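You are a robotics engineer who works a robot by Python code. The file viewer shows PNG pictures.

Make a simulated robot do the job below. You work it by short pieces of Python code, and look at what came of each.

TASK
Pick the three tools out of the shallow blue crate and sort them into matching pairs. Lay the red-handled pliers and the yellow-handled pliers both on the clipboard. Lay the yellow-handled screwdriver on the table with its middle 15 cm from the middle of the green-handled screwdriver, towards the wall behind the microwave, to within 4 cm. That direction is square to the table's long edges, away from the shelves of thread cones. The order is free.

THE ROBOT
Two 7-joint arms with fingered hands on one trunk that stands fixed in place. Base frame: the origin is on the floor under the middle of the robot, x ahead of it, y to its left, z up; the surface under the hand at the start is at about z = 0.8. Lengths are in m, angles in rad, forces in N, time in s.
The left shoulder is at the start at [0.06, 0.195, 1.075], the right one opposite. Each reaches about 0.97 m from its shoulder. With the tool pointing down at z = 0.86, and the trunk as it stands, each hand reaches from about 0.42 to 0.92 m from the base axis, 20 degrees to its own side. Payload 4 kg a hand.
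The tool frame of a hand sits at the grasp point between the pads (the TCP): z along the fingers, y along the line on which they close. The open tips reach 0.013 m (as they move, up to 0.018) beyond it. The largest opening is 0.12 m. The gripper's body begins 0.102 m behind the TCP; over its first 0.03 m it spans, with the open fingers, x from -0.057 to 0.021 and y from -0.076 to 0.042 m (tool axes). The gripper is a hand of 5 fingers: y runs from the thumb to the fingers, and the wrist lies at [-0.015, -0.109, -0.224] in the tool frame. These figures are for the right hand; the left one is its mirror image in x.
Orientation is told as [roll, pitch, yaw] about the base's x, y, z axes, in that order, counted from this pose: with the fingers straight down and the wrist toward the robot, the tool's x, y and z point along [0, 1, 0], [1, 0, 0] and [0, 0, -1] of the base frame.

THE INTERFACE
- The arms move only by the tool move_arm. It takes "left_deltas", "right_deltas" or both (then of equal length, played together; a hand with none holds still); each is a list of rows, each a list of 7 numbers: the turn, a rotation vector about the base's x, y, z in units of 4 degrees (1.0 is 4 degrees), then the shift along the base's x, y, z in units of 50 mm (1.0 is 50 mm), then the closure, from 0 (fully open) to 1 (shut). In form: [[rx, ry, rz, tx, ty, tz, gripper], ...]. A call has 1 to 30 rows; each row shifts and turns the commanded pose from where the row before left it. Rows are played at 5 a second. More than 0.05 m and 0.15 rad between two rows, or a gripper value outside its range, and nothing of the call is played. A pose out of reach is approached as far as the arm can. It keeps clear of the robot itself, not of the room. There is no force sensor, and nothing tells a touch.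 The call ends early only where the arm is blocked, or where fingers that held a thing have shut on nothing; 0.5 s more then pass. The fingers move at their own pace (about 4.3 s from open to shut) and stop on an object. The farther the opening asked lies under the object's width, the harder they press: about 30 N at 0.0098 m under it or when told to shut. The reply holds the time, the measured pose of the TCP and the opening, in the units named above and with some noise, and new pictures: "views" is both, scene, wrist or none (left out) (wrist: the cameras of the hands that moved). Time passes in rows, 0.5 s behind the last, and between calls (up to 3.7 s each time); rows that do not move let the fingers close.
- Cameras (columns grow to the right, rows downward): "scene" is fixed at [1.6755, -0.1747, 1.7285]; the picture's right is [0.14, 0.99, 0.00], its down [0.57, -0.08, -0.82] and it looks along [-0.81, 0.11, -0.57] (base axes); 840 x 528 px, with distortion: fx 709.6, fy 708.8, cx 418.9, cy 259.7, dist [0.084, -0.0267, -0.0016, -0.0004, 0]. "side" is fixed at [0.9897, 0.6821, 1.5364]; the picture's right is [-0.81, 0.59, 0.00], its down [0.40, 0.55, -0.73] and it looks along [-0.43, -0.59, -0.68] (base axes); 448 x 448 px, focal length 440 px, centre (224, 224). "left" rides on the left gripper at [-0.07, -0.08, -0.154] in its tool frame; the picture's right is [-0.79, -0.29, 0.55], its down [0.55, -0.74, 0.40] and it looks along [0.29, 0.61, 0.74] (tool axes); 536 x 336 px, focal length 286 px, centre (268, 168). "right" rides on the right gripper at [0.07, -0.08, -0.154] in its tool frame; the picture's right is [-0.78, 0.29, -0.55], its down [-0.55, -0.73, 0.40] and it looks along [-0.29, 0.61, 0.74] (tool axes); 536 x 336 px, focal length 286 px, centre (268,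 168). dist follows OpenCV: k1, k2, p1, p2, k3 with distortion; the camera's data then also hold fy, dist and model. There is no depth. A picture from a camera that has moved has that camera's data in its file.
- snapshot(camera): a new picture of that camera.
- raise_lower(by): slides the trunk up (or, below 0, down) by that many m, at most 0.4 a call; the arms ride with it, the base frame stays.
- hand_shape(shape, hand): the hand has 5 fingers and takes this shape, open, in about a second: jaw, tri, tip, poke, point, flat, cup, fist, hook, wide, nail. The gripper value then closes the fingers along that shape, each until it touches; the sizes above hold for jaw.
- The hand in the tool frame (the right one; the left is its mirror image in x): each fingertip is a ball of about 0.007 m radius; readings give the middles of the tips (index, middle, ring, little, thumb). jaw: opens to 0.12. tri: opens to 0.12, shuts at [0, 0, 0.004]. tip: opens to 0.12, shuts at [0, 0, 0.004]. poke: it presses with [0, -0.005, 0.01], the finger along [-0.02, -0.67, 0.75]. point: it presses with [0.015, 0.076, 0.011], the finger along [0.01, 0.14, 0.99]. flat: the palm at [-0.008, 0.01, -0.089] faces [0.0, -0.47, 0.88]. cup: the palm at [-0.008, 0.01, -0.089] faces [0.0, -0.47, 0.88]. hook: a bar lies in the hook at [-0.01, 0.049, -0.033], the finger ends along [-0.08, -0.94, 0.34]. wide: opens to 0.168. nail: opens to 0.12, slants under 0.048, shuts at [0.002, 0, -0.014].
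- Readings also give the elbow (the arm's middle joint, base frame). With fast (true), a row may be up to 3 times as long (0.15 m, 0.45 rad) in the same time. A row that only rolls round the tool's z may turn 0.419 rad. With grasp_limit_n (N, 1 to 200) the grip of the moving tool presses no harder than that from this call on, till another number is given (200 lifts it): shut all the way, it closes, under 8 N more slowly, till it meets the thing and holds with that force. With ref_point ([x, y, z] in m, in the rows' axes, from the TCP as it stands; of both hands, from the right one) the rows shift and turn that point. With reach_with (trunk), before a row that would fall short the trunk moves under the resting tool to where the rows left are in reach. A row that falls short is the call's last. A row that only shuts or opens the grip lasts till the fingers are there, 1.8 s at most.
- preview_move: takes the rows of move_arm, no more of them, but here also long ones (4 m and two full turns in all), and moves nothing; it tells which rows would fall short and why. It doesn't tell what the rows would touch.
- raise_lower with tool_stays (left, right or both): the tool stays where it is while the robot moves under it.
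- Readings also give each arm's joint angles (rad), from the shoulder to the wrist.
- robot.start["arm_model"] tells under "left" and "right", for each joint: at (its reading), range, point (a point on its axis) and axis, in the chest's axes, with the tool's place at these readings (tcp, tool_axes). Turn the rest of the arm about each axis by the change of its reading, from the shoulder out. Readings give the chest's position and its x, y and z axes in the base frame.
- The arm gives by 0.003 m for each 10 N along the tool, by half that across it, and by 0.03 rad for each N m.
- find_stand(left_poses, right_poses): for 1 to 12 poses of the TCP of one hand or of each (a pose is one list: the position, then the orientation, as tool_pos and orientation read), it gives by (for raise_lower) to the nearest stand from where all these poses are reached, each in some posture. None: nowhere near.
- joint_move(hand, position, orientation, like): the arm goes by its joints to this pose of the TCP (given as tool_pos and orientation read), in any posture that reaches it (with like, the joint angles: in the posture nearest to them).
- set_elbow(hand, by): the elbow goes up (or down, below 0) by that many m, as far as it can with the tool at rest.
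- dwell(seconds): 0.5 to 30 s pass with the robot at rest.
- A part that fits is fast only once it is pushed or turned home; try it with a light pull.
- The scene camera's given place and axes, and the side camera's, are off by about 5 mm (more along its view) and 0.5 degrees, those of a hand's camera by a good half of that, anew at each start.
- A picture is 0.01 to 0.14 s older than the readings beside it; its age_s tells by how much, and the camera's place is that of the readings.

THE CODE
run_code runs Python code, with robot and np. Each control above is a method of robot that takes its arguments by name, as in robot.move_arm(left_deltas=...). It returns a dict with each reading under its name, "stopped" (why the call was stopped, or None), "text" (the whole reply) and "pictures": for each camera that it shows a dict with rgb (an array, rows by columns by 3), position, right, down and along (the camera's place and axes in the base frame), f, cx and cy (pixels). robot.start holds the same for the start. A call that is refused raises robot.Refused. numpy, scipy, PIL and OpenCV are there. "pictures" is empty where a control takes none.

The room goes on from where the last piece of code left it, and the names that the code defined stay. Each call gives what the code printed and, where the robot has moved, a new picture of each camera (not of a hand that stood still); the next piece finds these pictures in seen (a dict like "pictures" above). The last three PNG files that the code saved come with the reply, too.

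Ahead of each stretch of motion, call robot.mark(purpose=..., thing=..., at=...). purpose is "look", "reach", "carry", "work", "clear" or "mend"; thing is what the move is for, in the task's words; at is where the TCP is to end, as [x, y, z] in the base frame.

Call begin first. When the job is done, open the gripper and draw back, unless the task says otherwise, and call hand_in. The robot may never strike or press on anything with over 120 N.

Request:
begin()

```text
The code runs in /workdir/runs/start0.
time: 0.0
left_tool_pos: [0.5335, 0.2911, 1.0924]
left_orientation: [0.001, 0.003, 0.0]
left_finger_gap: 0.1201
left_shape: jaw
left_fingertips: [[-0.0072, 0.067, 0.0049], [0.0104, 0.0681, 0.0051], [0.0279, 0.0678, -0.0004], [0.043, 0.0686, -0.018], [0.0002, -0.0668, 0.0024]]
left_joint angles: [0.042, -0.082, 0.12, 2.114, -0.644, 0.548, 0.424]
left_elbow: [0.0707, 0.3122, 1.4086]
right_tool_pos: [0.6077, -0.1961, 1.1521]
right_orientation: [0.0, 0.002, -0.001]
right_finger_gap: 0.1198
right_shape: jaw
right_fingertips: [[0.0055, 0.0675, 0.0047], [-0.0106, 0.0678, 0.0048], [-0.0279, 0.0669, 0.0001], [-0.0435, 0.0687, -0.0182], [0.0002, -0.0669, 0.0019]]
right_joint angles: [-0.244, 0.134, 0.068, 1.808, -0.719, 0.757, 0.614]
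right_elbow: [0.1434, -0.2932, 1.4062]
trunk travel left (down, up): [-0.497, 0.093]
chest position: [0.0017, 0.0012, 1.0757]
chest axes: [[1.0, 0.0004, -0.0014], [-0.0004, 1.0, -0.0002], [0.0014, 0.0002, 1.0]]
at 0 s; pictures: scene, right, left, side
```

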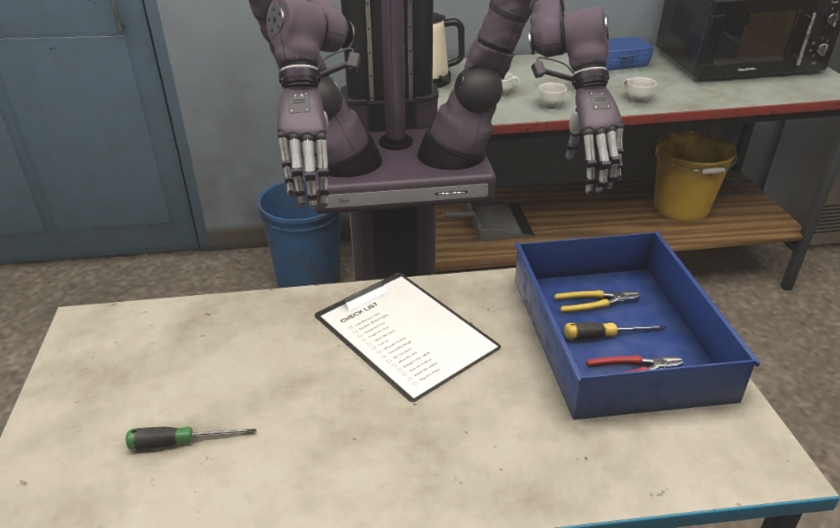

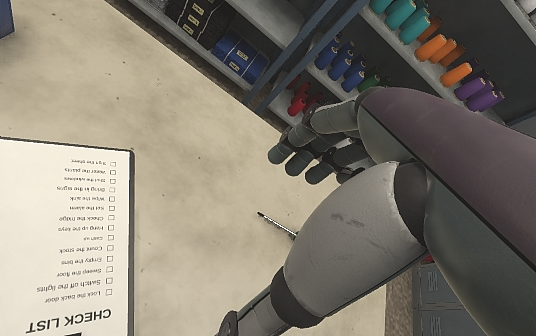

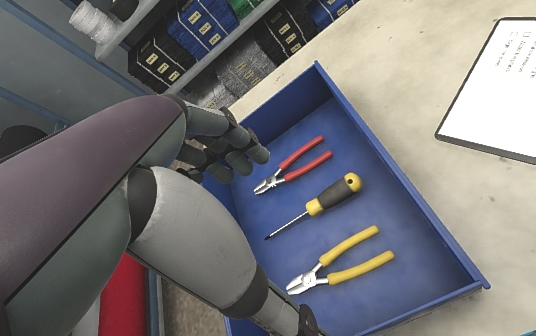

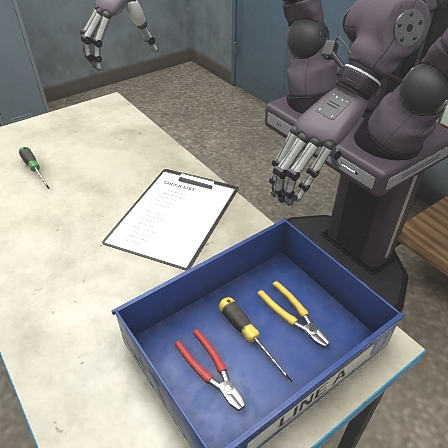

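```python
from PIL import Image
import cv2, json
S=robot.start
print(S.keys())
for k,v in S['pictures'].items():
    print(k,{a:(b if a!='rgb' else b.shape) for a,b in v.items()})
print(S['arm_model'])
def save(p,name,box=None,s=3):
    im=Image.fromarray(p['rgb'])
    if box: im=im.crop(box)
    im=im.resize((int(im.width*s),int(im.height*s)),Image.BICUBIC); im.save(name)
P0=S['pictures']
save(P0['scene'],'a.png',(500,220,780,430),5)
save(P0['side'],'b.png',(100,200,420,448),4)
save(P0['left'],'c.png',(180,40,520,336),4)
```

```text
dict_keys(['stopped', 'text', 'time', 'left_tool_pos', 'left_orientation', 'left_finger_gap', 'left_shape', 'left_fingertips', 'left_joint angles', 'left_elbow', 'right_tool_pos', 'right_orientation', 'right_finger_gap', 'right_shape', 'right_fingertips', 'right_joint angles', 'right_elbow', 'trunk travel left (down, up)', 'chest position', 'chest axes', 'pictures', 'arm_model'])
scene {'position': array([ 1.6755, -0.1747,  1.7285]), 'right': array([0.1386, 0.9903, 0.    ]), 'down': array([ 0.5658, -0.0792, -0.8207]), 'along': array([-0.8128,  0.1138, -0.5713]), 'f': 709.6, 'cx': 418.9, 'cy': 259.7, 'fy': 708.8, 'dist': array([ 0.084 , -0.0267, -0.0016, -0.0004,  0.    ]), 'model': 'radial', 'age_s': 0.088, 'rgb': (528, 840, 3)}
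right {'position': array([ 0.5284, -0.1263,  1.3072]), 'right': array([ 0.2918, -0.784 ,  0.5479]), 'down': array([-0.7351, -0.5504, -0.3958]), 'along': array([ 0.6119, -0.2873, -0.737 ]), 'f': 286.0, 'cx': 268.0, 'cy': 168.0, 'age_s': 0.042, 'rgb': (336, 536, 3)}
left {'position': array([0.4519, 0.2224, 1.2476]), 'right': array([-0.2907, -0.7865, -0.5448]), 'down': array([-0.7363,  0.5474, -0.3975]), 'along': array([ 0.6109,  0.2856, -0.7384]), 'f': 286.0, 'cx': 268.0, 'cy': 168.0, 'age_s': 0.047, 'rgb': (336, 536, 3)}
side {'position': array([0.9897, 0.6821, 1.5364]), 'right': array([-0.8078,  0.5895,  0.    ]), 'down': array([ 0.4022,  0.5511, -0.7311]), 'along': array([-0.431 , -0.5905, -0.6823]), 'f': 439.9, 'cx': 224.0, 'cy': 224.0, 'age_s': 0.046, 'rgb': (448, 448, 3)}
{'left': {'at': [0.04259, -0.0829, 0.12043, 2.11429, -0.64315, 0.54768, 0.42342], 'range': [[-2.25147, 2.25147], [-1.46608, 2.05949], [-2.56563, 2.56563], [0.03491, 2.56563], [-2.86234, 2.86234], [-2.00713, 2.00713], [-3.00197, 3.00197]], 'point': [[0.0587, 0.1375, -0.1557], [0.0585, 0.1944, 0.0004], [0.0496, 0.2302, 0.0995], [0.0663, 0.3119, 0.3346], [0.1842, 0.2978, 0.3222], [0.4203, 0.3056, 0.2434], [0.4626, 0.3056, 0.1875]], 'axis': [[-0.0013, 0.3427, 0.9395], [-0.042, 0.9386, -0.3425], [0.084, -0.3382, -0.9373], [0.0778, 0.94, -0.3322], [-0.8937, 0.2135, 0.3946], [0.3273, 0.9118, 0.2479], [-0.6032, -0.0004, 0.7976]], 'slides': [False, False, False, False, False, False, False], 'tcp': [0.5293, 0.2906, 0.0199], 'tool_axes': [[-0.0005, 1.0, 0.0001], [1.0, 0.0005, 0.0017], [0.0017, 0.0001, -1.0]]}, 'right': {'at': [-0.24382, 0.13509, 0.06877, 1.80834, -0.71855, 0.75712, 0.61453], 'range': [[-2.25147, 2.25147], [-1.46608, 2.05949], [-2.56563, 2.56563], [0.03491, 2.56563], [-2.86234, 2.86234], [-2.00713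, 2.00713], [-3.00197, 3.00197]], 'point': [[0.0587, -0.1378, -0.1558], [0.0585, -0.1948, 0.0003], [0.0722, -0.2275, 0.0999], [0.1396, -0.2913, 0.3315], [0.2529, -0.2548, 0.3385], [0.4959, -0.2125, 0.303], [0.5381, -0.2125, 0.2472]], 'axis': [[0.0013, 0.3431, -0.9393], [-0.242, 0.9115, 0.3326], [0.1293, -0.3094, 0.9421], [-0.3074, 0.8908, 0.3348], [0.8859, 0.3964, -0.2412], [-0.4602, 0.8169, -0.3476], [0.6032, 0.0004, -0.7976]], 'slides': [False, False, False, False, False, False, False], 'tcp': [0.6049, -0.1974, 0.0795], 'tool_axes': [[-0.0004, 1.0, 0.0001], [1.0, 0.0004, 0.0017], [0.0017, 0.0001, -1.0]]}}
at 0 s; pictures: a.png, b.png, c.png
```

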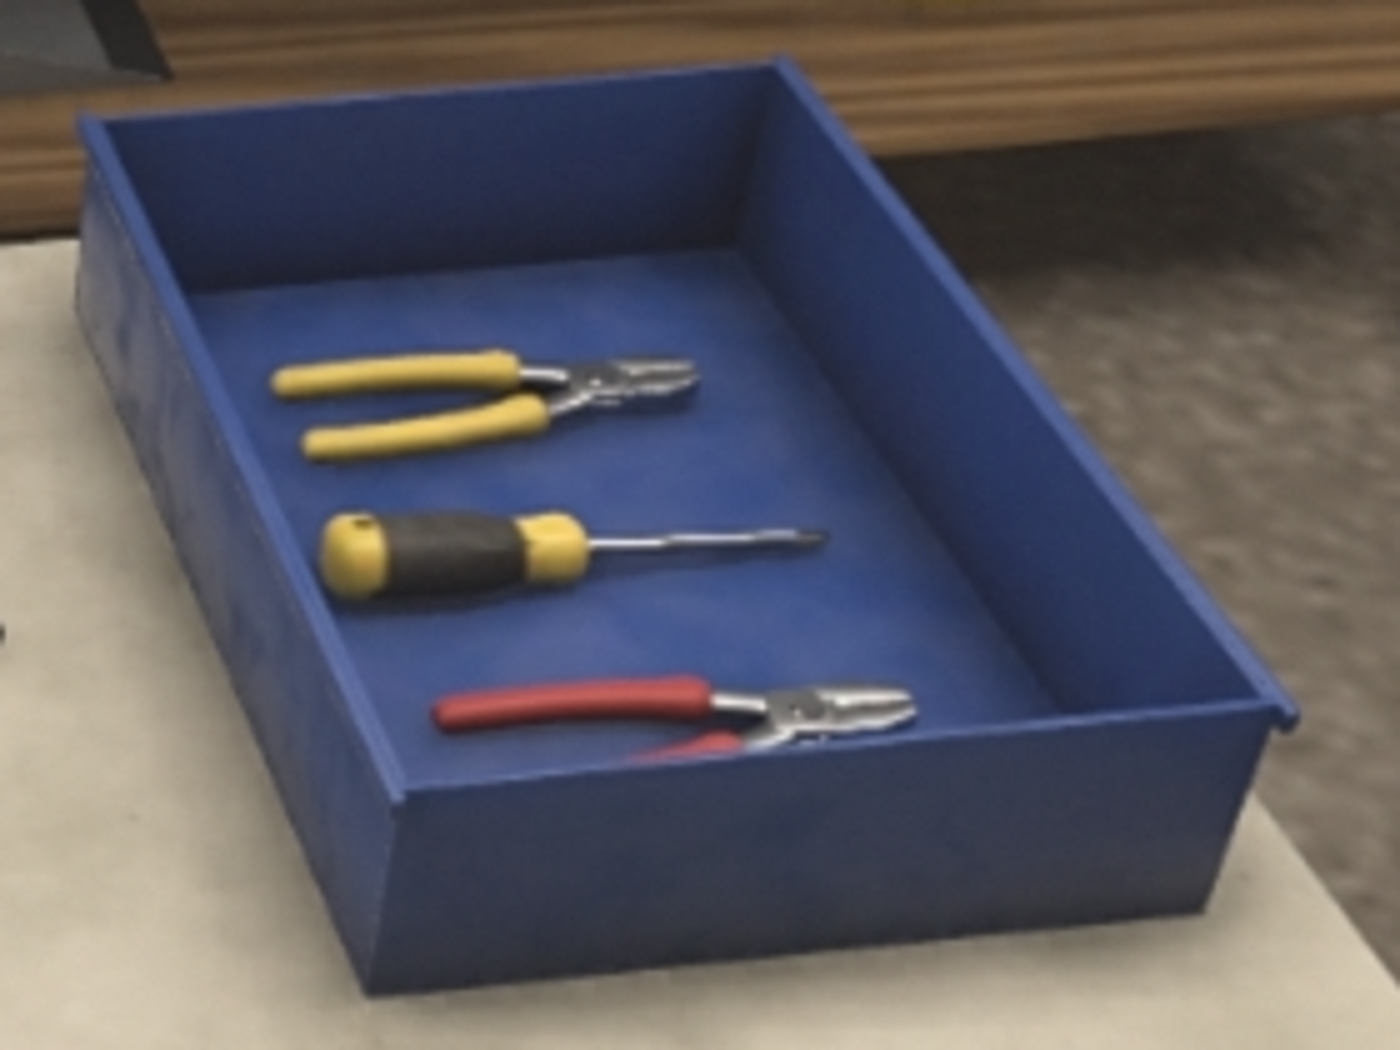

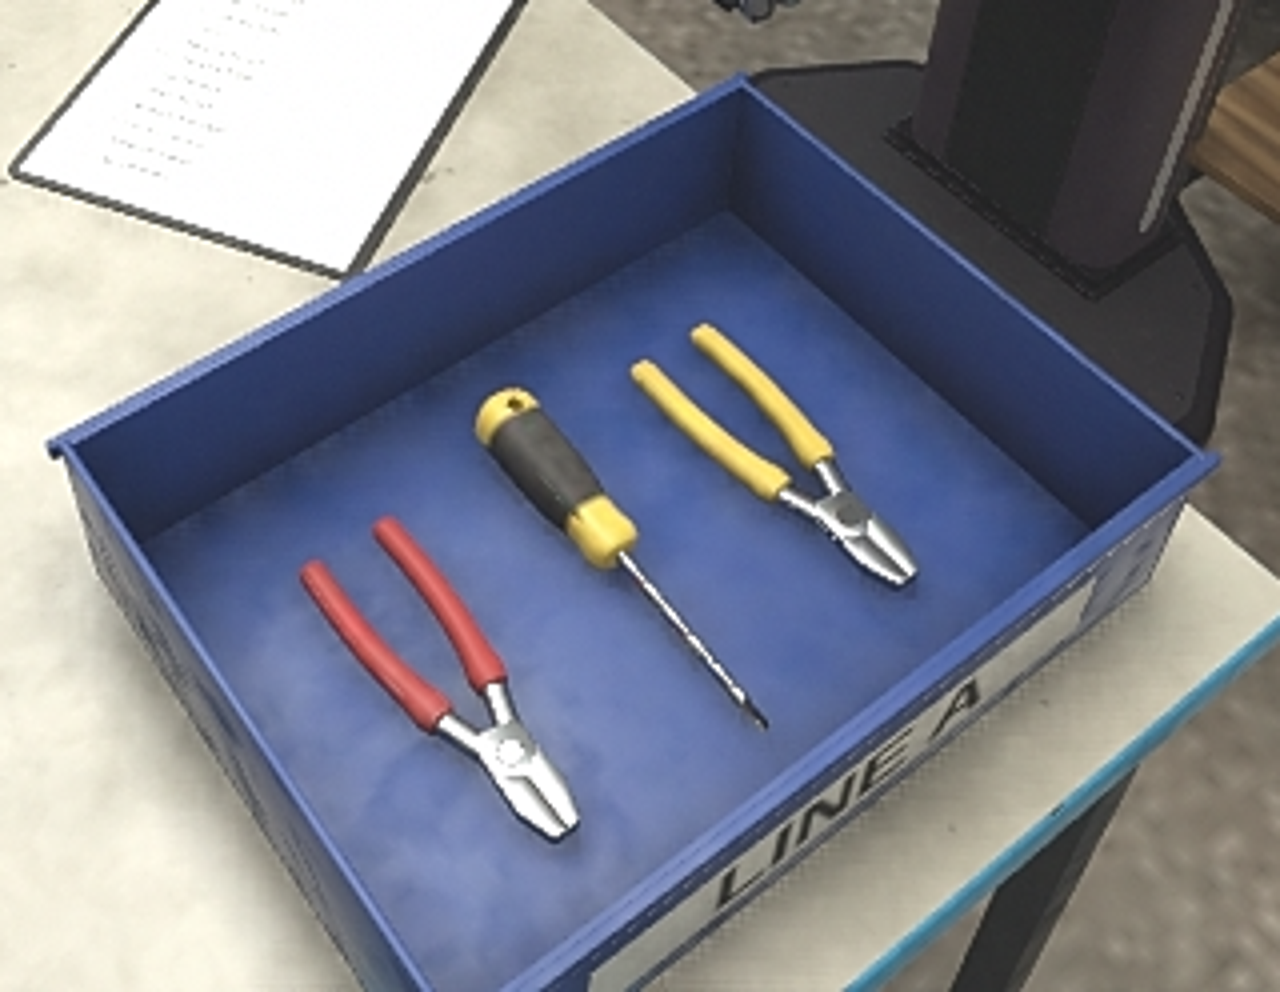

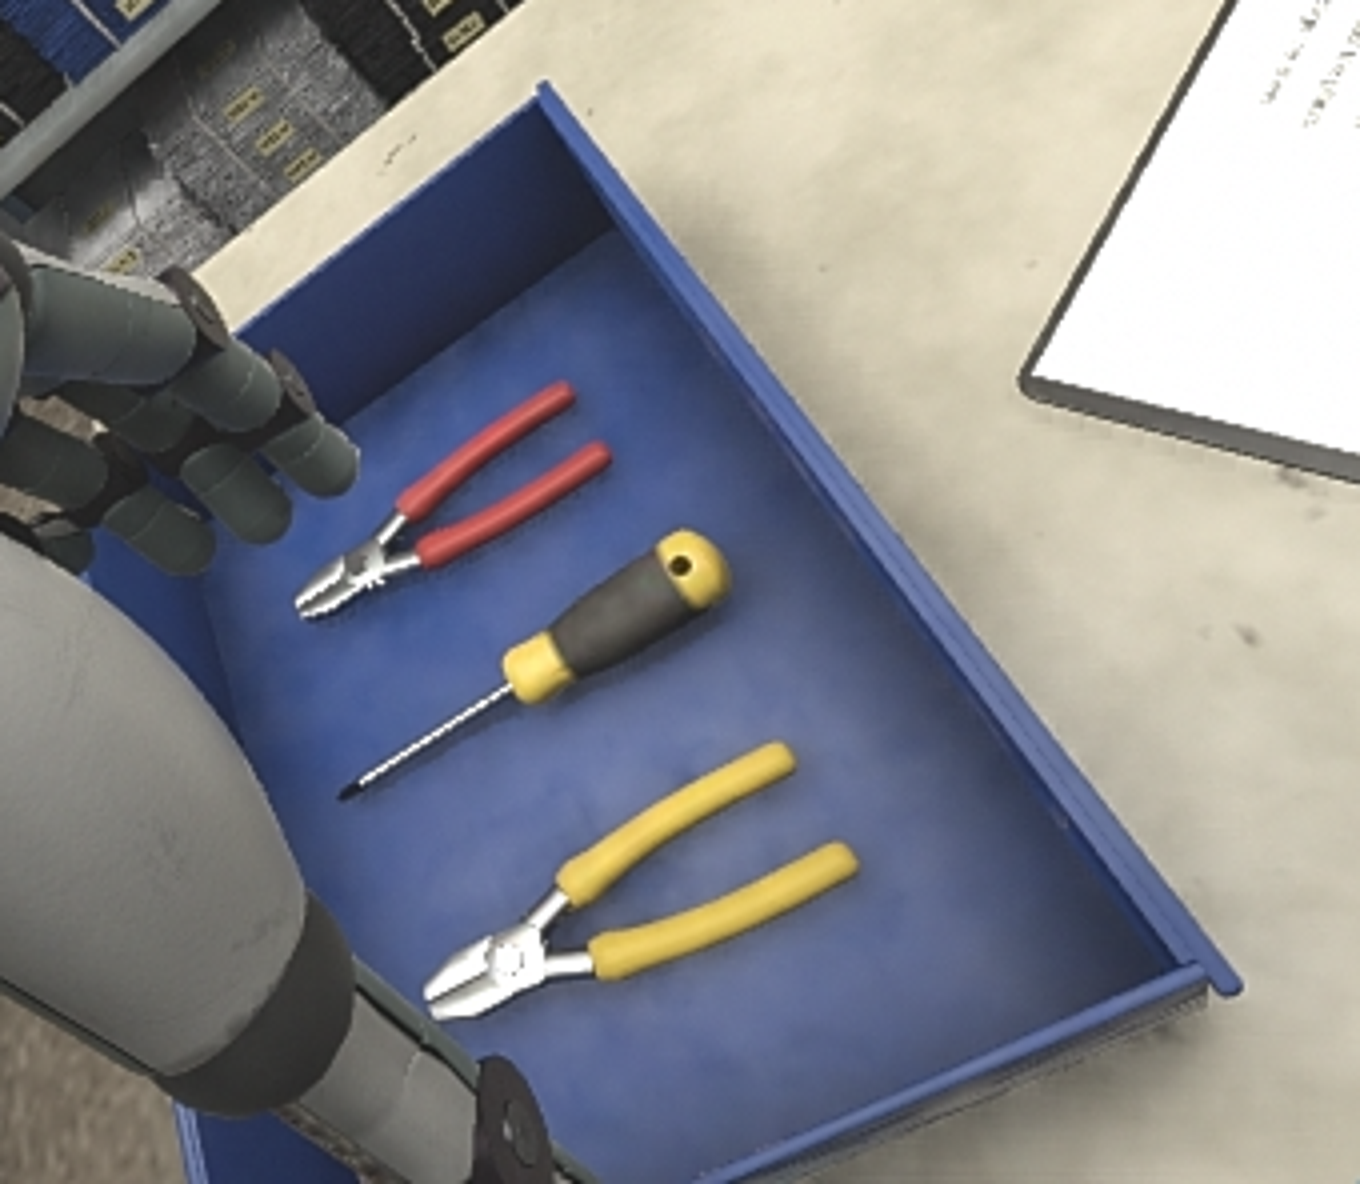

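```python
save(P0['scene'],'a.png',(100,250,520,480),3.5)
save(P0['side'],'b.png',(0,80,260,290),5)
save(P0['right'],'c.png',(0,0,536,336),2.5)
```

```text
at 0 s; pictures: a.png, b.png, c.png
```

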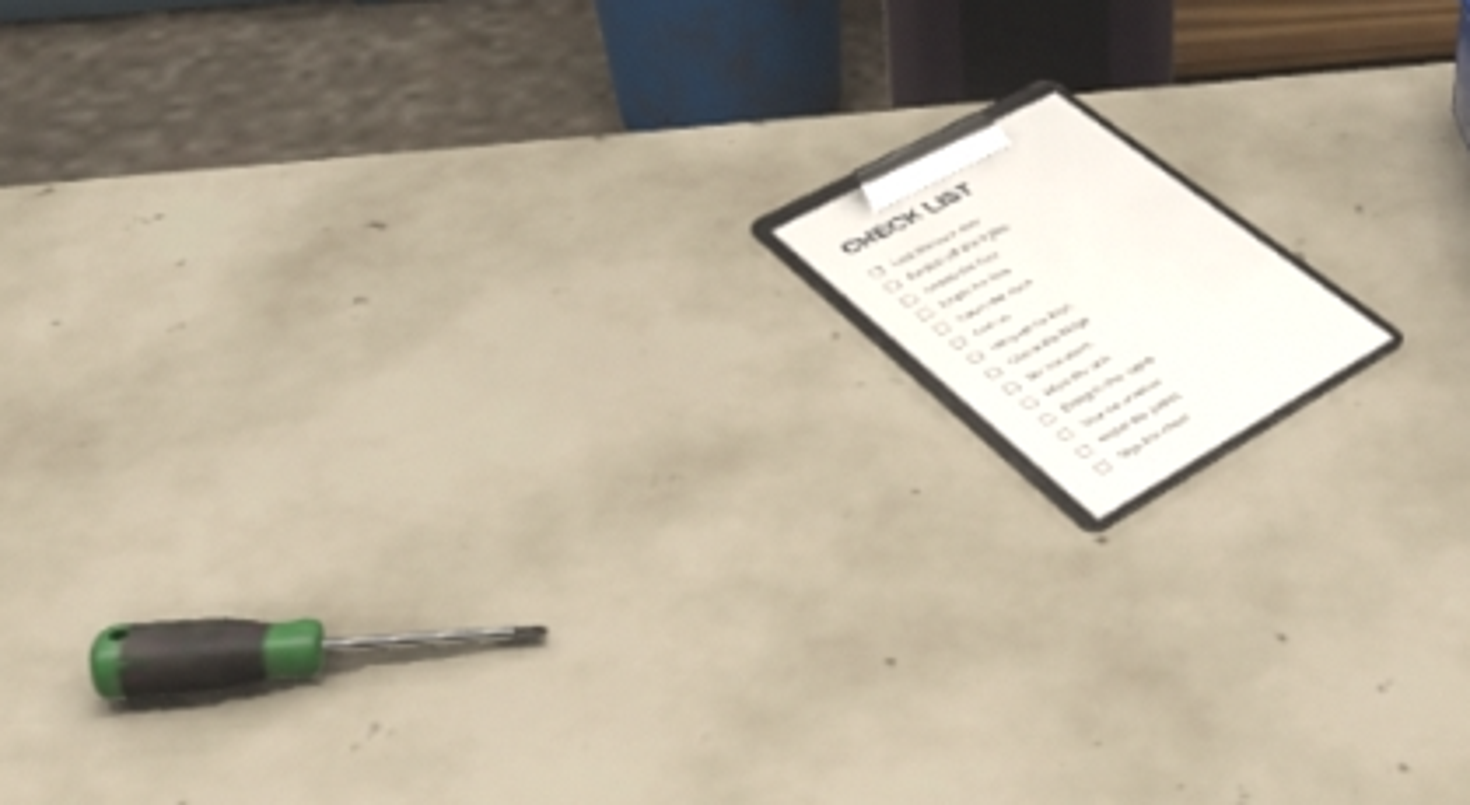

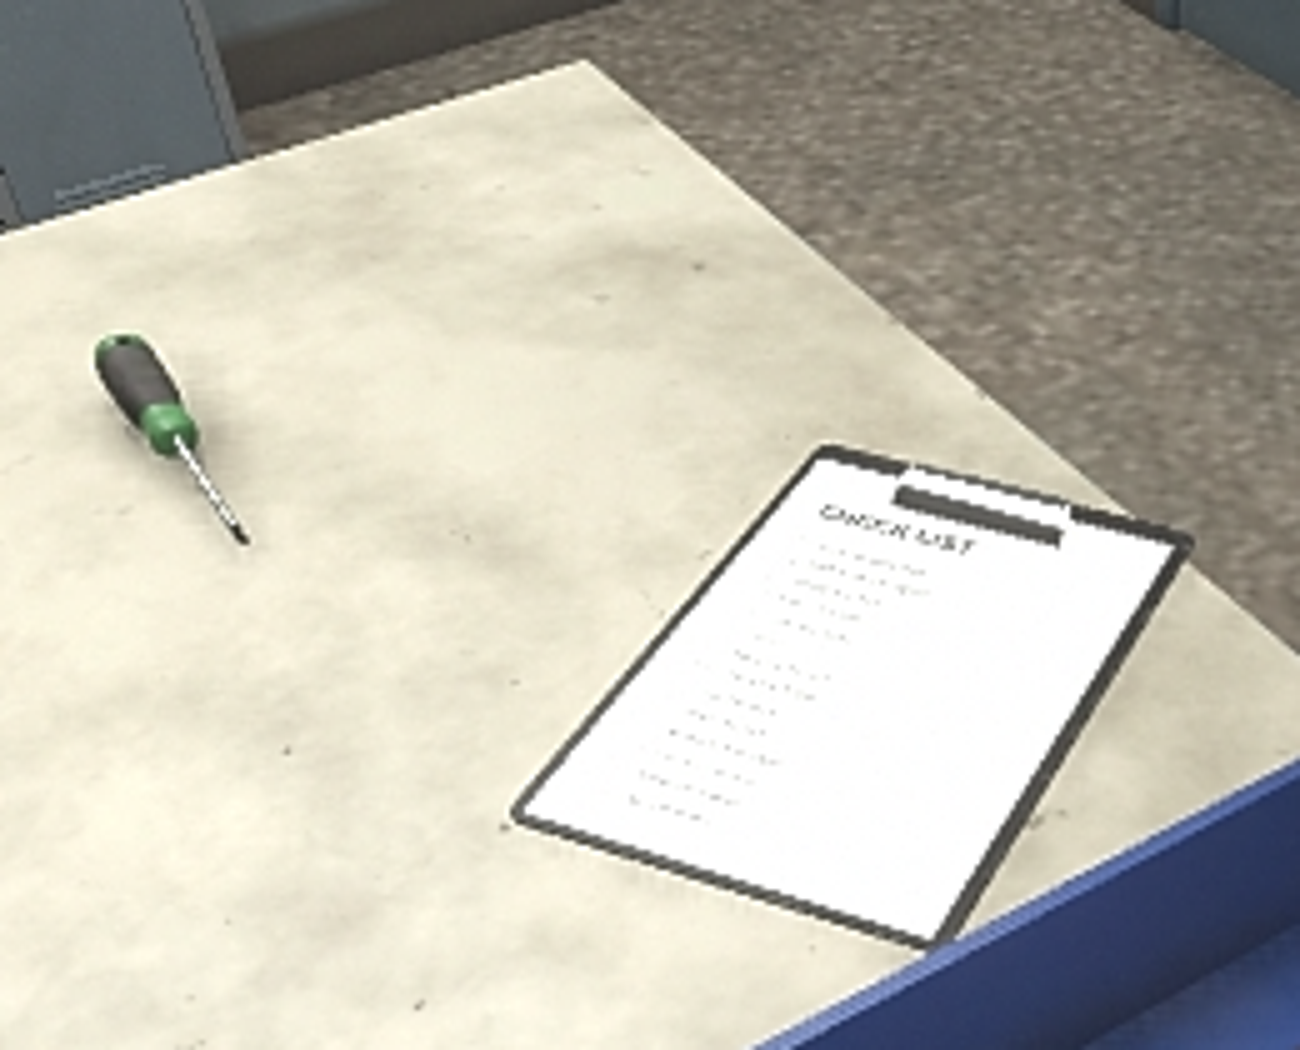

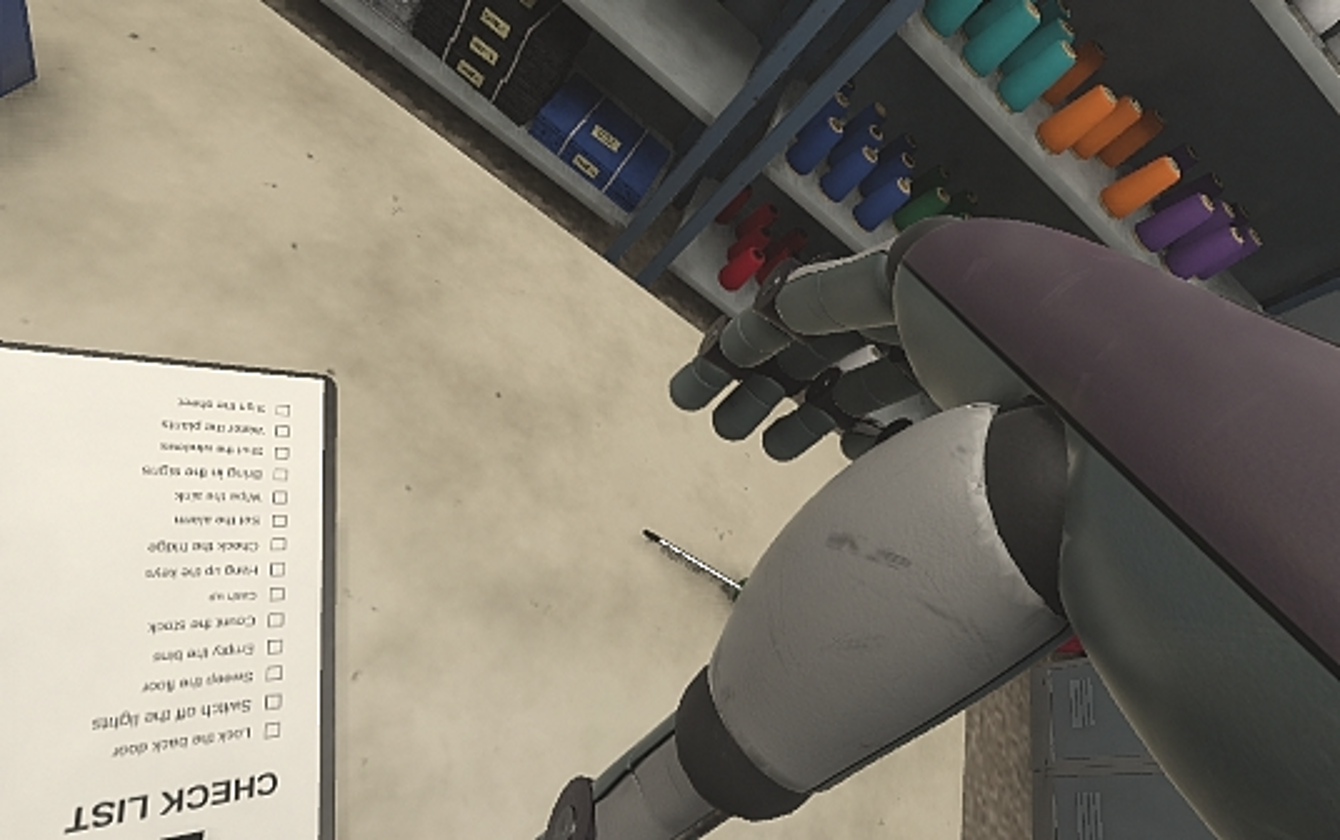

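```python
from scipy.spatial.transform import Rotation as Rot
from scipy.optimize import least_squares
np.set_printoptions(precision=4,suppress=True,linewidth=160)
def camR(p): return np.array([p['right'],p['down'],p['along']]).T
def ray(p,uv):
    fy=p.get('fy',p['f'])
    if 'dist' in p and p['dist'] is not None:
        K=np.array([[p['f'],0,p['cx']],[0,fy,p['cy']],[0,0,1]])
        xy=cv2.undistortPoints(np.array([[uv]],float),K,np.array(p['dist']))[0,0]
    else: xy=[(uv[0]-p['cx'])/p['f'],(uv[1]-p['cy'])/fy]
    d=camR(p)@np.array([xy[0],xy[1],1]); return np.array(p['position']),d/np.linalg.norm(d)
def proj(p,X):
    X=np.atleast_2d(X); c=(X-p['position'])@np.linalg.inv(camR(p)).T
    x=c[:,0]/c[:,2]; y=c[:,1]/c[:,2]
    if 'dist' in p and p['dist'] is not None:
        k1,k2,p1,p2,k3=p['dist']; r2=x*x+y*y; f=1+k1*r2+k2*r2**2+k3*r2**3
        x,y=x*f+2*p1*x*y+p2*(r2+2*x*x), y*f+p1*(r2+2*y*y)+2*p2*x*y
    return np.stack([p['f']*x+p['cx'],p.get('fy',p['f'])*y+p['cy']],1).squeeze()
def onz(p,uv,z):
    o,d=ray(p,uv); return o+d*(z-o[2])/d[2]
def tri(obs):
    A=np.zeros((3,3));b=np.zeros(3)
    for p,uv in obs:
        o,d=ray(p,uv); M=np.eye(3)-np.outer(d,d); A+=M;b+=M@o
    X=np.linalg.solve(A,b)
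    return X,[np.round(proj(p,X)-uv,1) for p,uv in obs]
sA=lambda x,y:(500+x/5,220+y/5); sB=lambda x,y:(100+x/4,200+y/4); sC=lambda x,y:(180+x/4,40+y/4)
sA2=lambda x,y:(100+x/3.5,250+y/3.5); sB2=lambda x,y:(x/5,80+y/5); sR=lambda x,y:(x/2.5,y/2.5)
pts={
'yp_h1':dict(scene=sA(273,383),side=sB(699,328),left=sC(853,857)),
'yp_h2':dict(scene=sA(304,446),side=sB(638,366),left=sC(790,755)),
'yp_n1':dict(scene=sA(520,374),side=sB(822,459),left=sC(594,961)),
'yp_n2':dict(scene=sA(548,410),side=sB(781,491),left=sC(566,893)),
'yp_tip':dict(scene=sA(699,374),side=sB(907,580),left=sC(428,1004)),
'sd_end':dict(scene=sA(320,557),side=sB(494,397),left=sC(722,555)),
'sd_hole':dict(scene=sA(362,523),side=sB(516,403),left=sC(680,566)),
'sd_neck':dict(scene=sA(588,546),side=sB(620,553),left=sC(512,686)),
'sd_tip':dict(scene=sA(829,538),side=sB(767,727),left=sC(339,798)),
'rp_h1':dict(scene=sA(433,714),side=sB(382,522),left=sC(607,451)),
'rp_h2':dict(side=sB(310,566),left=sC(571,390)),
'rp_n1':dict(scene=sA(712,700),side=sB(494,682),left=sC(419,556)),
'rp_n2':dict(side=sB(441,720),left=sC(403,514)),
'rp_tip':dict(scene=sA(916,706),side=sB(567,832),left=sC(299,610)),
'cr_nr':dict(scene=sA(84,119),side=sB(741,75),left=sC(1236,988)),
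'cr_fr':dict(scene=sA(394,798),side=sB(50,443),left=sC(544,83)),
'cr_nl':dict(scene=sA(786,57),side=sB(1219,458)),
'cr_floor_fr':dict(side=sB(145,541),left=sC(615,228)),
'cb1':dict(scene=sA2(772,231),side=sB2(820,459)),
'cb2':dict(scene=sA2(1055,92),side=sB2(1176,544)),
'cb3':dict(scene=sA2(1393,338),side=sB2(932,937),left=sC(1034,376)),
'cb4':dict(scene=sA2(1098,518),side=sB2(524,812),right=sR(325,379)),
'g_tip':dict(scene=sA2(547,633),side=sB2(246,543),right=sR(644,533)),
'g_neck':dict(scene=sA2(324,646),side=sB2(177,437)),
'g_hole':dict(scene=sA2(119,634),side=sB2(124,341)),
'spot1':dict(scene=sA2(1101,540),side=sB2(504,828),right=sR(331,371)),
'spot2':dict(scene=sA2(891,661),side=sB2(287,750),right=sR(498,395)),
'spot3':dict(scene=sA2(915,491),side=sB2(515,682),right=sR(408,488)),
'spot4':dict(scene=sA2(1281,637),side=sB2(419,1005),right=sR(294,246)),
'spot5':dict(scene=sA2(377,225),side=sB2(699,266)),
'tcorner':dict(scene=(58,307),side=sB2(586,59)),
}
for k,v in pts.items():
    print(k,*tri([(P0[c],uv) for c,uv in v.items()]))
```

```text
yp_h1 [0.5545 0.2661 0.8183] [array([-0.7,  0.4]), array([-0.1, -0.5]), array([-1.5,  0.6])]
yp_h2 [0.5956 0.2665 0.8174] [array([-0.8,  0.5]), array([ 0.1, -0.5]), array([-1.4,  0.4])]
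yp_n1 [0.5629 0.3668 0.8201] [array([-1.6, -0.1]), array([-0.1,  0.5]), array([-1.9,  0.4])]
yp_n2 [0.5901 0.3678 0.8201] [array([-2.1,  0.7]), array([ 0.2, -0.2]), array([-2.8,  0.4])]
yp_tip [0.5769 0.4379 0.8209] [array([-1.6,  0.8]), array([ 0.1, -0.2]), array([-2.2,  0.5])]
sd_end [0.6733 0.247  0.8282] [array([-1. , -0.2]), array([0. , 0.4]), array([-0.9,  0.1])]
sd_hole [0.6717 0.2628 0.841 ] [array([-0.9,  0.3]), array([-0.1, -0.3]), array([-1.3,  0.5])]
sd_neck [0.6761 0.3513 0.8231] [array([-2.2,  0.2]), array([0.4, 0.4]), array([-2.,  0.])]
sd_tip [0.6763 0.451  0.8151] [array([-1.7,  0.6]), array([-0.4,  0. ]), array([-1.9,  0.8])]
rp_h1 [0.7535 0.2663 0.8163] [array([-0.9,  0.5]), array([-0. , -0.4]), array([-1.1,  0.5])]
rp_h2 [0.7942 0.2648 0.8142] [array([-0.6, -0.3]), array([-0.2,  0.6])]
rp_n1 [0.7613 0.3672 0.8195] [array([-1.9, -0.1]), array([-0.2,  0.6]), array([-1.4,  0.3])]
rp_n2 [0.7887 0.3651 0.816 ] [array([-0.4, -0.2]), array([-0.1,  0.3])]
rp_tip [0.7756 0.4383 0.8192] [array([-2.2,  0.7]), array([-0. ,  0.2]), array([-1.9,  0.4])]
cr_nr [0.4739 0.1991 0.9043] [array([-0.8,  0.1]), array([ 0.5, -0.2]), array([-2.3, -0.8])]
cr_fr [0.877  0.1982 0.9031] [array([-1.2,  0.2]), array([ 0. , -0.1]), array([-1.1,  0.5])]
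cr_nl [0.4761 0.5046 0.9085] [array([0.1, 0.2]), array([ 0.1, -0.3])]
cr_floor_fr [0.8527 0.2087 0.8219] [array([-1.9, -1.4]), array([-0.8,  2.3])]
cb1 [ 0.5395 -0.2171  0.8095] [array([0.1, 0.2]), array([ 0. , -0.1])]
cb2 [ 0.4271 -0.0386  0.8106] [array([-0. , -0.1]), array([-0. ,  0.1])]
cb3 [0.679  0.1169 0.8095] [array([-0.9, -0.1]), array([ 0.1, -0.1]), array([-1.3,  0.4])]
cb4 [ 0.7901 -0.0617  0.8079] [array([-1. ,  0.4]), array([-0.1, -0.2]), array([-1.1, -0.6])]
g_tip [ 0.8238 -0.3339  0.8075] [array([-1.8, -0.6]), array([-0.2,  0.1]), array([-1.3, -0.6])]
g_neck [ 0.8245 -0.4327  0.8172] [array([-0.5, -1.1]), array([-0.2,  0.7])]
g_hole [ 0.82   -0.5206  0.8335] [array([-0.1, -0.2]), array([-0. ,  0.1])]
spot1 [ 0.8007 -0.0614  0.8035] [array([-0.8,  0.2]), array([ 0.1, -0. ]), array([-0.7, -0.5])]
spot2 [ 0.863  -0.1712  0.8035] [array([-1.2,  0. ]), array([0.1, 0. ]), array([-0.7, -0.6])]
spot3 [ 0.7533 -0.1517  0.8036] [array([-1. ,  0.1]), array([ 0.1, -0. ]), array([-0.7, -0.6])]
spot4 [0.8749 0.0158 0.8034] [array([-1.1,  0.3]), array([0.2, 0.1]), array([-0.6, -0.8])]
spot5 [ 0.4944 -0.4439  0.8042] [array([0., 0.]), array([ 0., -0.])]
tcorner [ 0.425  -0.745   0.8025] [array([0. , 0.1]), array([ 0. , -0.1])]
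at 0 s; pictures: none, as the robot has not moved
```

```python
from PIL import ImageDraw
R0=np.array([[0,1,0],[1,0,0],[0,0,-1.]]).T
def toolR(o): return Rot.from_euler('xyz',o).as_matrix()@R0
def tips(r,h): return np.array(r[h+'_tool_pos'])+np.array(r[h+'_fingertips'])@toolR(r[h+'_orientation']).T
def show(p,name,box,s,X=None,rad=0.007,col='red'):
    im=Image.fromarray(p['rgb']).crop(box); im=im.resize((int(im.width*s),int(im.height*s)),Image.BICUBIC)
    d=ImageDraw.Draw(im)
    if X is not None:
        for x in X:
            u=(proj(p,x)-box[:2])*s; r=max(2,rad*p['f']/np.dot(x-p['position'],p['along'])*s)
            d.ellipse([u[0]-r,u[1]-r,u[0]+r,u[1]+r],outline=col)
    if name: im.save(name)
    return im
def cat(ims,name):
    W=sum(i.width for i in ims);H=max(i.height for i in ims);o=Image.new('RGB',(W,H));x=0
    for i in ims:o.paste(i,(x,0));x+=i.width
    o.save(name)
TL,TR=tips(S,'left'),tips(S,'right')
cat([show(P0['scene'],None,(260,130,350,220),8,TR),show(P0['scene'],None,(550,120,640,210),8,TL)],'a.png')
cat([show(P0['side'],None,(75,0,170,85),8,TR),show(P0['side'],None,(260,125,370,215),8,TL)],'b.png')
cat([show(P0['left'],None,(170,90,350,336),4,TL),show(P0['right'],None,(200,90,380,336),4,TR)],'c.png')
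```

```text
at 0 s; pictures: a.png, b.png, c.png
```

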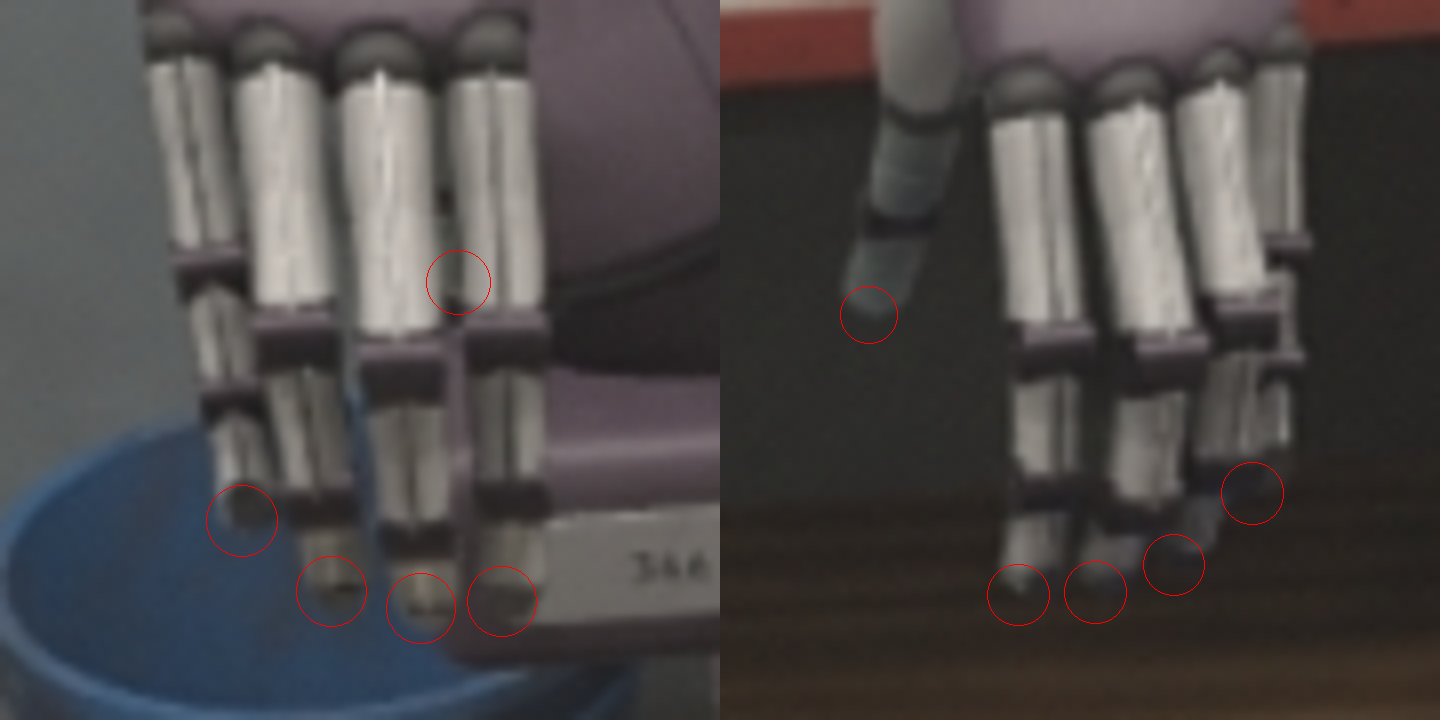

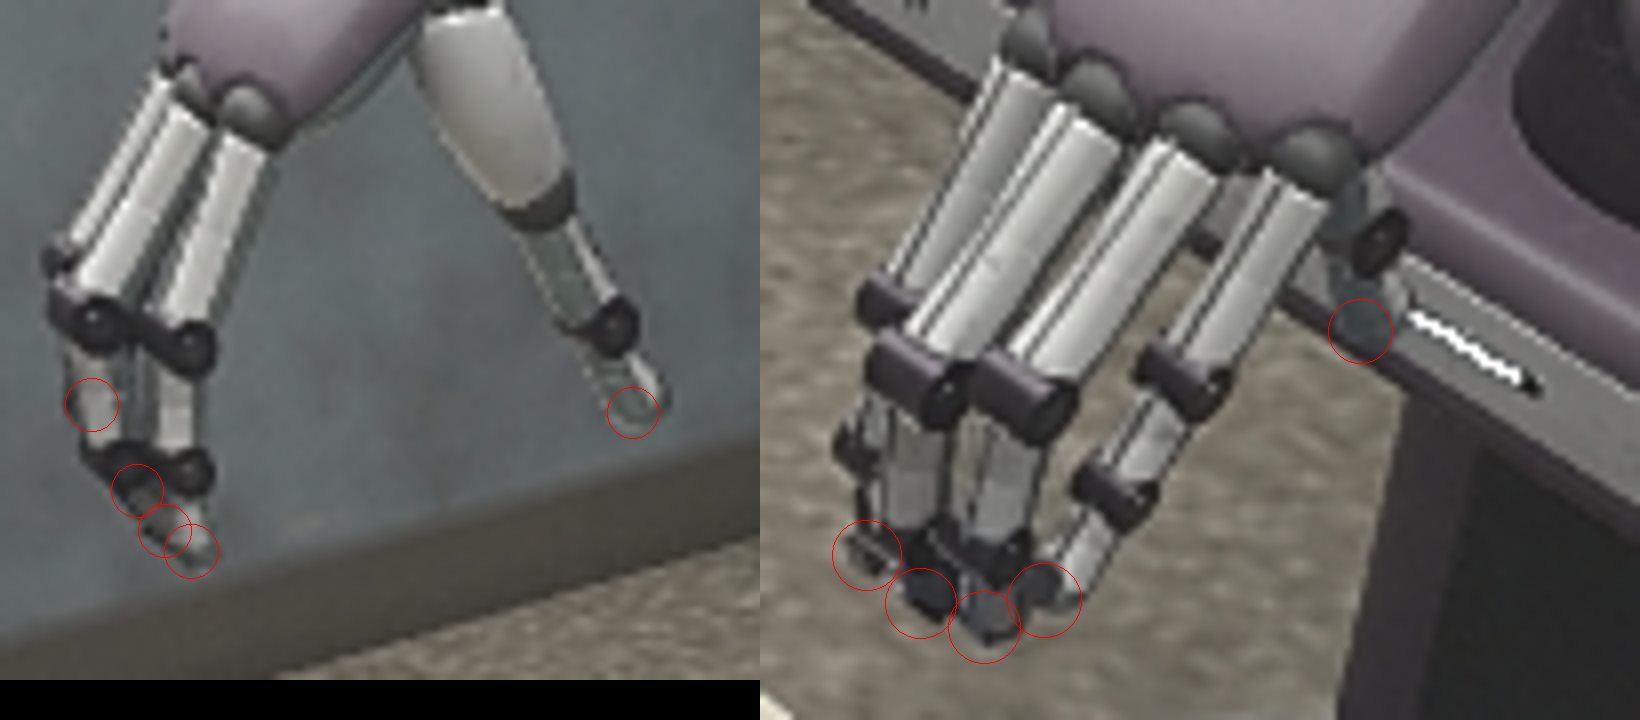

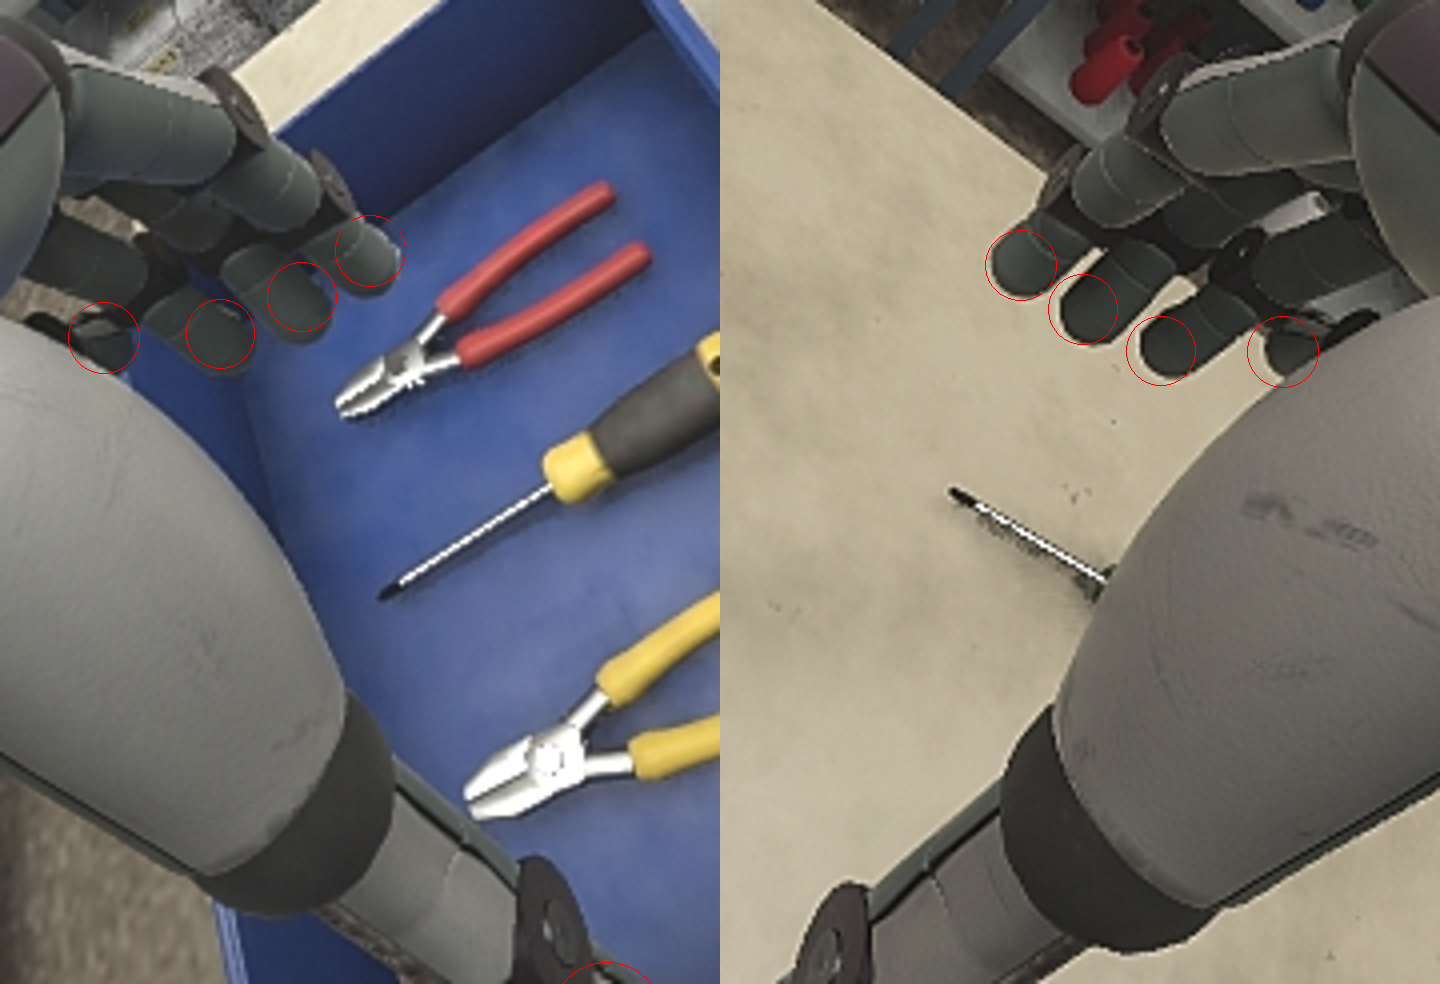

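```python
def adj(p,x,local=False):
    q=dict(p); R=camR(p)
    R2=R@Rot.from_rotvec(x[:3]).as_matrix()
    q['right'],q['down'],q['along']=R2.T; q['position']=np.array(p['position'])+R@x[3:6]; return q
known=[('scene',TR[3],(260+248/8,130+503/8)),('scene',TR[2],(260+333/8,130+572/8)),('scene',TR[1],(260+423/8,130+592/8)),('scene',TR[0],(260+506/8,130+587/8)),
('scene',TL[4],(550+153/8,120+292/8)),('scene',TL[0],(550+305/8,120+570/8)),('scene',TL[1],(550+381/8,120+570/8)),
('side',TR[4],(75+637/8,402/8)),('side',TR[0],(75+194/8,545/8)),('side',TL[4],(260+602/8,125+321/8)),('side',TL[2],(260+228/8,125+615/8)),('side',TL[1],(260+165/8,125+592/8)),
('left',TL[0],(170+366/4,90+263/4)),('left',TL[1],(170+298/4,90+309/4)),('left',TL[2],(170+221/4,90+341/4)),
('right',TR[0],(200+304/4,90+264/4)),('right',TR[1],(200+372/4,90+311/4)),('right',TR[2],(200+452/4,90+345/4))]
cams=['scene','side','left','right']
names=[k for k in pts if k not in('cr_floor_fr','g_neck')]
X0=np.array([tri([(P0[c],uv) for c,uv in pts[k].items()])[0] for k in names])
def res(x):
    C={c:adj(P0[c],x[6*i:6*i+6]) for i,c in enumerate(cams)}
    X=x[25:].reshape(-1,3); r=[]
    for i,c in enumerate(cams):
        s=1 if i<2 else 0.6
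        r+=list(x[6*i:6*i+3]/(0.006*s))+list(x[6*i+3:6*i+6]/(np.array([.004,.004,.007])*s))
    for k,Xk in zip(names,X):
        sg=0.4 if k[:2] in('sp','cb','tc') or 'hole' in k else 0.8
        for c,uv in pts[k].items(): r+=list((proj(C[c],Xk)-uv)/sg)
        if k.startswith('spot') or k=='tcorner': r.append((Xk[2]-x[24])/0.0003)
    ix=names.index
    for a,b in [('yp_h1','rp_h1'),('yp_h2','rp_h2'),('yp_tip','rp_tip'),('cb1','cb3'),('cb2','cb4'),('cb1','cb2'),('cr_nr','cr_fr'),('cr_nr','cr_nl')]:
        r.append((X[ix(a),2]-X[ix(b),2])/0.0007)
    for c,Xk,uv in known: r+=list((proj(C[c],Xk)-uv)/1.3)
    return np.array(r)
sol=least_squares(res,np.r_[np.zeros(24),0.803,X0.ravel()],x_scale=0.001)
print(sol.cost,len(sol.fun)); print(sol.x[:24].reshape(4,6),sol.x[24])
cov=np.linalg.inv(sol.jac.T@sol.jac); sd=np.sqrt(np.diag(cov))
W=dict(zip(names,sol.x[25:].reshape(-1,3)))
for k,s in zip(names,sd[25:].reshape(-1,3)): print(k,W[k],s)
CAL={c:sol.x[6*i:6*i+6] for i,c in enumerate(cams)}
C0={c:adj(P0[c],CAL[c]) for c in cams}
zt=sol.x[24]
for uv in [(58,307),sA2(0,188),sA2(1450,62),(838,496),(520,525),(0,437),sA(367,996),sA(1204,912)]: print(uv,onz(C0['scene'],uv,zt))
print('green end',onz(C0['scene'],sA2(91,662),zt+0.016))
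```

```text
16.458827423468257 232
[[-0.0018 -0.0017  0.0042  0.0002  0.0014  0.0032]
 [ 0.0004 -0.0001  0.003  -0.0016  0.0025  0.    ]
 [-0.0032 -0.0023  0.0031  0.0007 -0.0023  0.0005]
 [ 0.0016 -0.0001  0.0024 -0.0012  0.0005  0.0038]] 0.8016612497794214
yp_h1 [0.556  0.2648 0.8132] [0.0013 0.0011 0.0015]
yp_h2 [0.5972 0.2651 0.8128] [0.0013 0.0011 0.0016]
yp_n1 [0.5643 0.3658 0.8156] [0.0013 0.0012 0.0019]
yp_n2 [0.5915 0.3666 0.8153] [0.0013 0.0012 0.0019]
yp_tip [0.5784 0.4373 0.816 ] [0.0014 0.0013 0.0016]
sd_end [0.6752 0.2456 0.8244] [0.0013 0.0011 0.0017]
sd_hole [0.6737 0.2613 0.8372] [0.001  0.0008 0.0012]
sd_neck [0.678  0.3501 0.819 ] [0.0013 0.0012 0.0018]
sd_tip [0.6782 0.4501 0.8111] [0.0014 0.0013 0.0019]
rp_h1 [0.7556 0.2647 0.8131] [0.0014 0.0012 0.0015]
rp_h2 [0.7964 0.265  0.8128] [0.0015 0.0014 0.0017]
rp_n1 [0.7635 0.3659 0.8159] [0.0014 0.0012 0.0018]
rp_n2 [0.7912 0.3655 0.8146] [0.0015 0.0015 0.0023]
rp_tip [0.7778 0.4371 0.8159] [0.0014 0.0013 0.0016]
cr_nr [0.4741 0.1975 0.8997] [0.0012 0.001  0.0013]
cr_fr [0.8792 0.1964 0.8999] [0.0014 0.0012 0.0013]
cr_nl [0.4741 0.5033 0.8997] [0.0021 0.0016 0.0014]
cb1 [ 0.5394 -0.2199  0.806 ] [0.0015 0.0013 0.0012]
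cb2 [ 0.4269 -0.0413  0.806 ] [0.0016 0.0012 0.0012]
cb3 [0.6807 0.115  0.8058] [0.001  0.0009 0.0012]
cb4 [ 0.7919 -0.0633  0.8061] [0.0011 0.0009 0.0012]
g_tip [ 0.8254 -0.3346  0.8059] [0.0016 0.0015 0.0019]
g_hole [ 0.8207 -0.5228  0.8326] [0.0019 0.0018 0.0018]
spot1 [ 0.8025 -0.0629  0.8017] [0.0011 0.0009 0.0012]
spot2 [ 0.8645 -0.1726  0.8017] [0.0012 0.001  0.0012]
spot3 [ 0.755  -0.153   0.8017] [0.0011 0.0009 0.0012]
spot4 [0.8767 0.014  0.8016] [0.0012 0.0009 0.0012]
spot5 [ 0.4943 -0.4465  0.8017] [0.0019 0.0018 0.0012]
tcorner [ 0.4249 -0.7471  0.8016] [0.0025 0.0027 0.0012]
(58, 307) [ 0.4249 -0.7472  0.8017]
(100.0, 303.7142857142857) [ 0.4261 -0.6668  0.8017]
(514.2857142857142, 267.7142857142857) [0.4262 0.2124 0.8017]
(838, 496) [1.0718 0.5426 0.8017]
(520, 525) [1.0602 0.058  0.8017]
(0, 437) [ 0.7694 -0.7462  0.8017]
(573.4, 419.2) [0.8743 0.2008 0.8017]
(740.8, 402.4) [0.875  0.4985 0.8017]
green end [ 0.822  -0.538   0.8177]
at 0 s; pictures: none, as the robot has not moved
```

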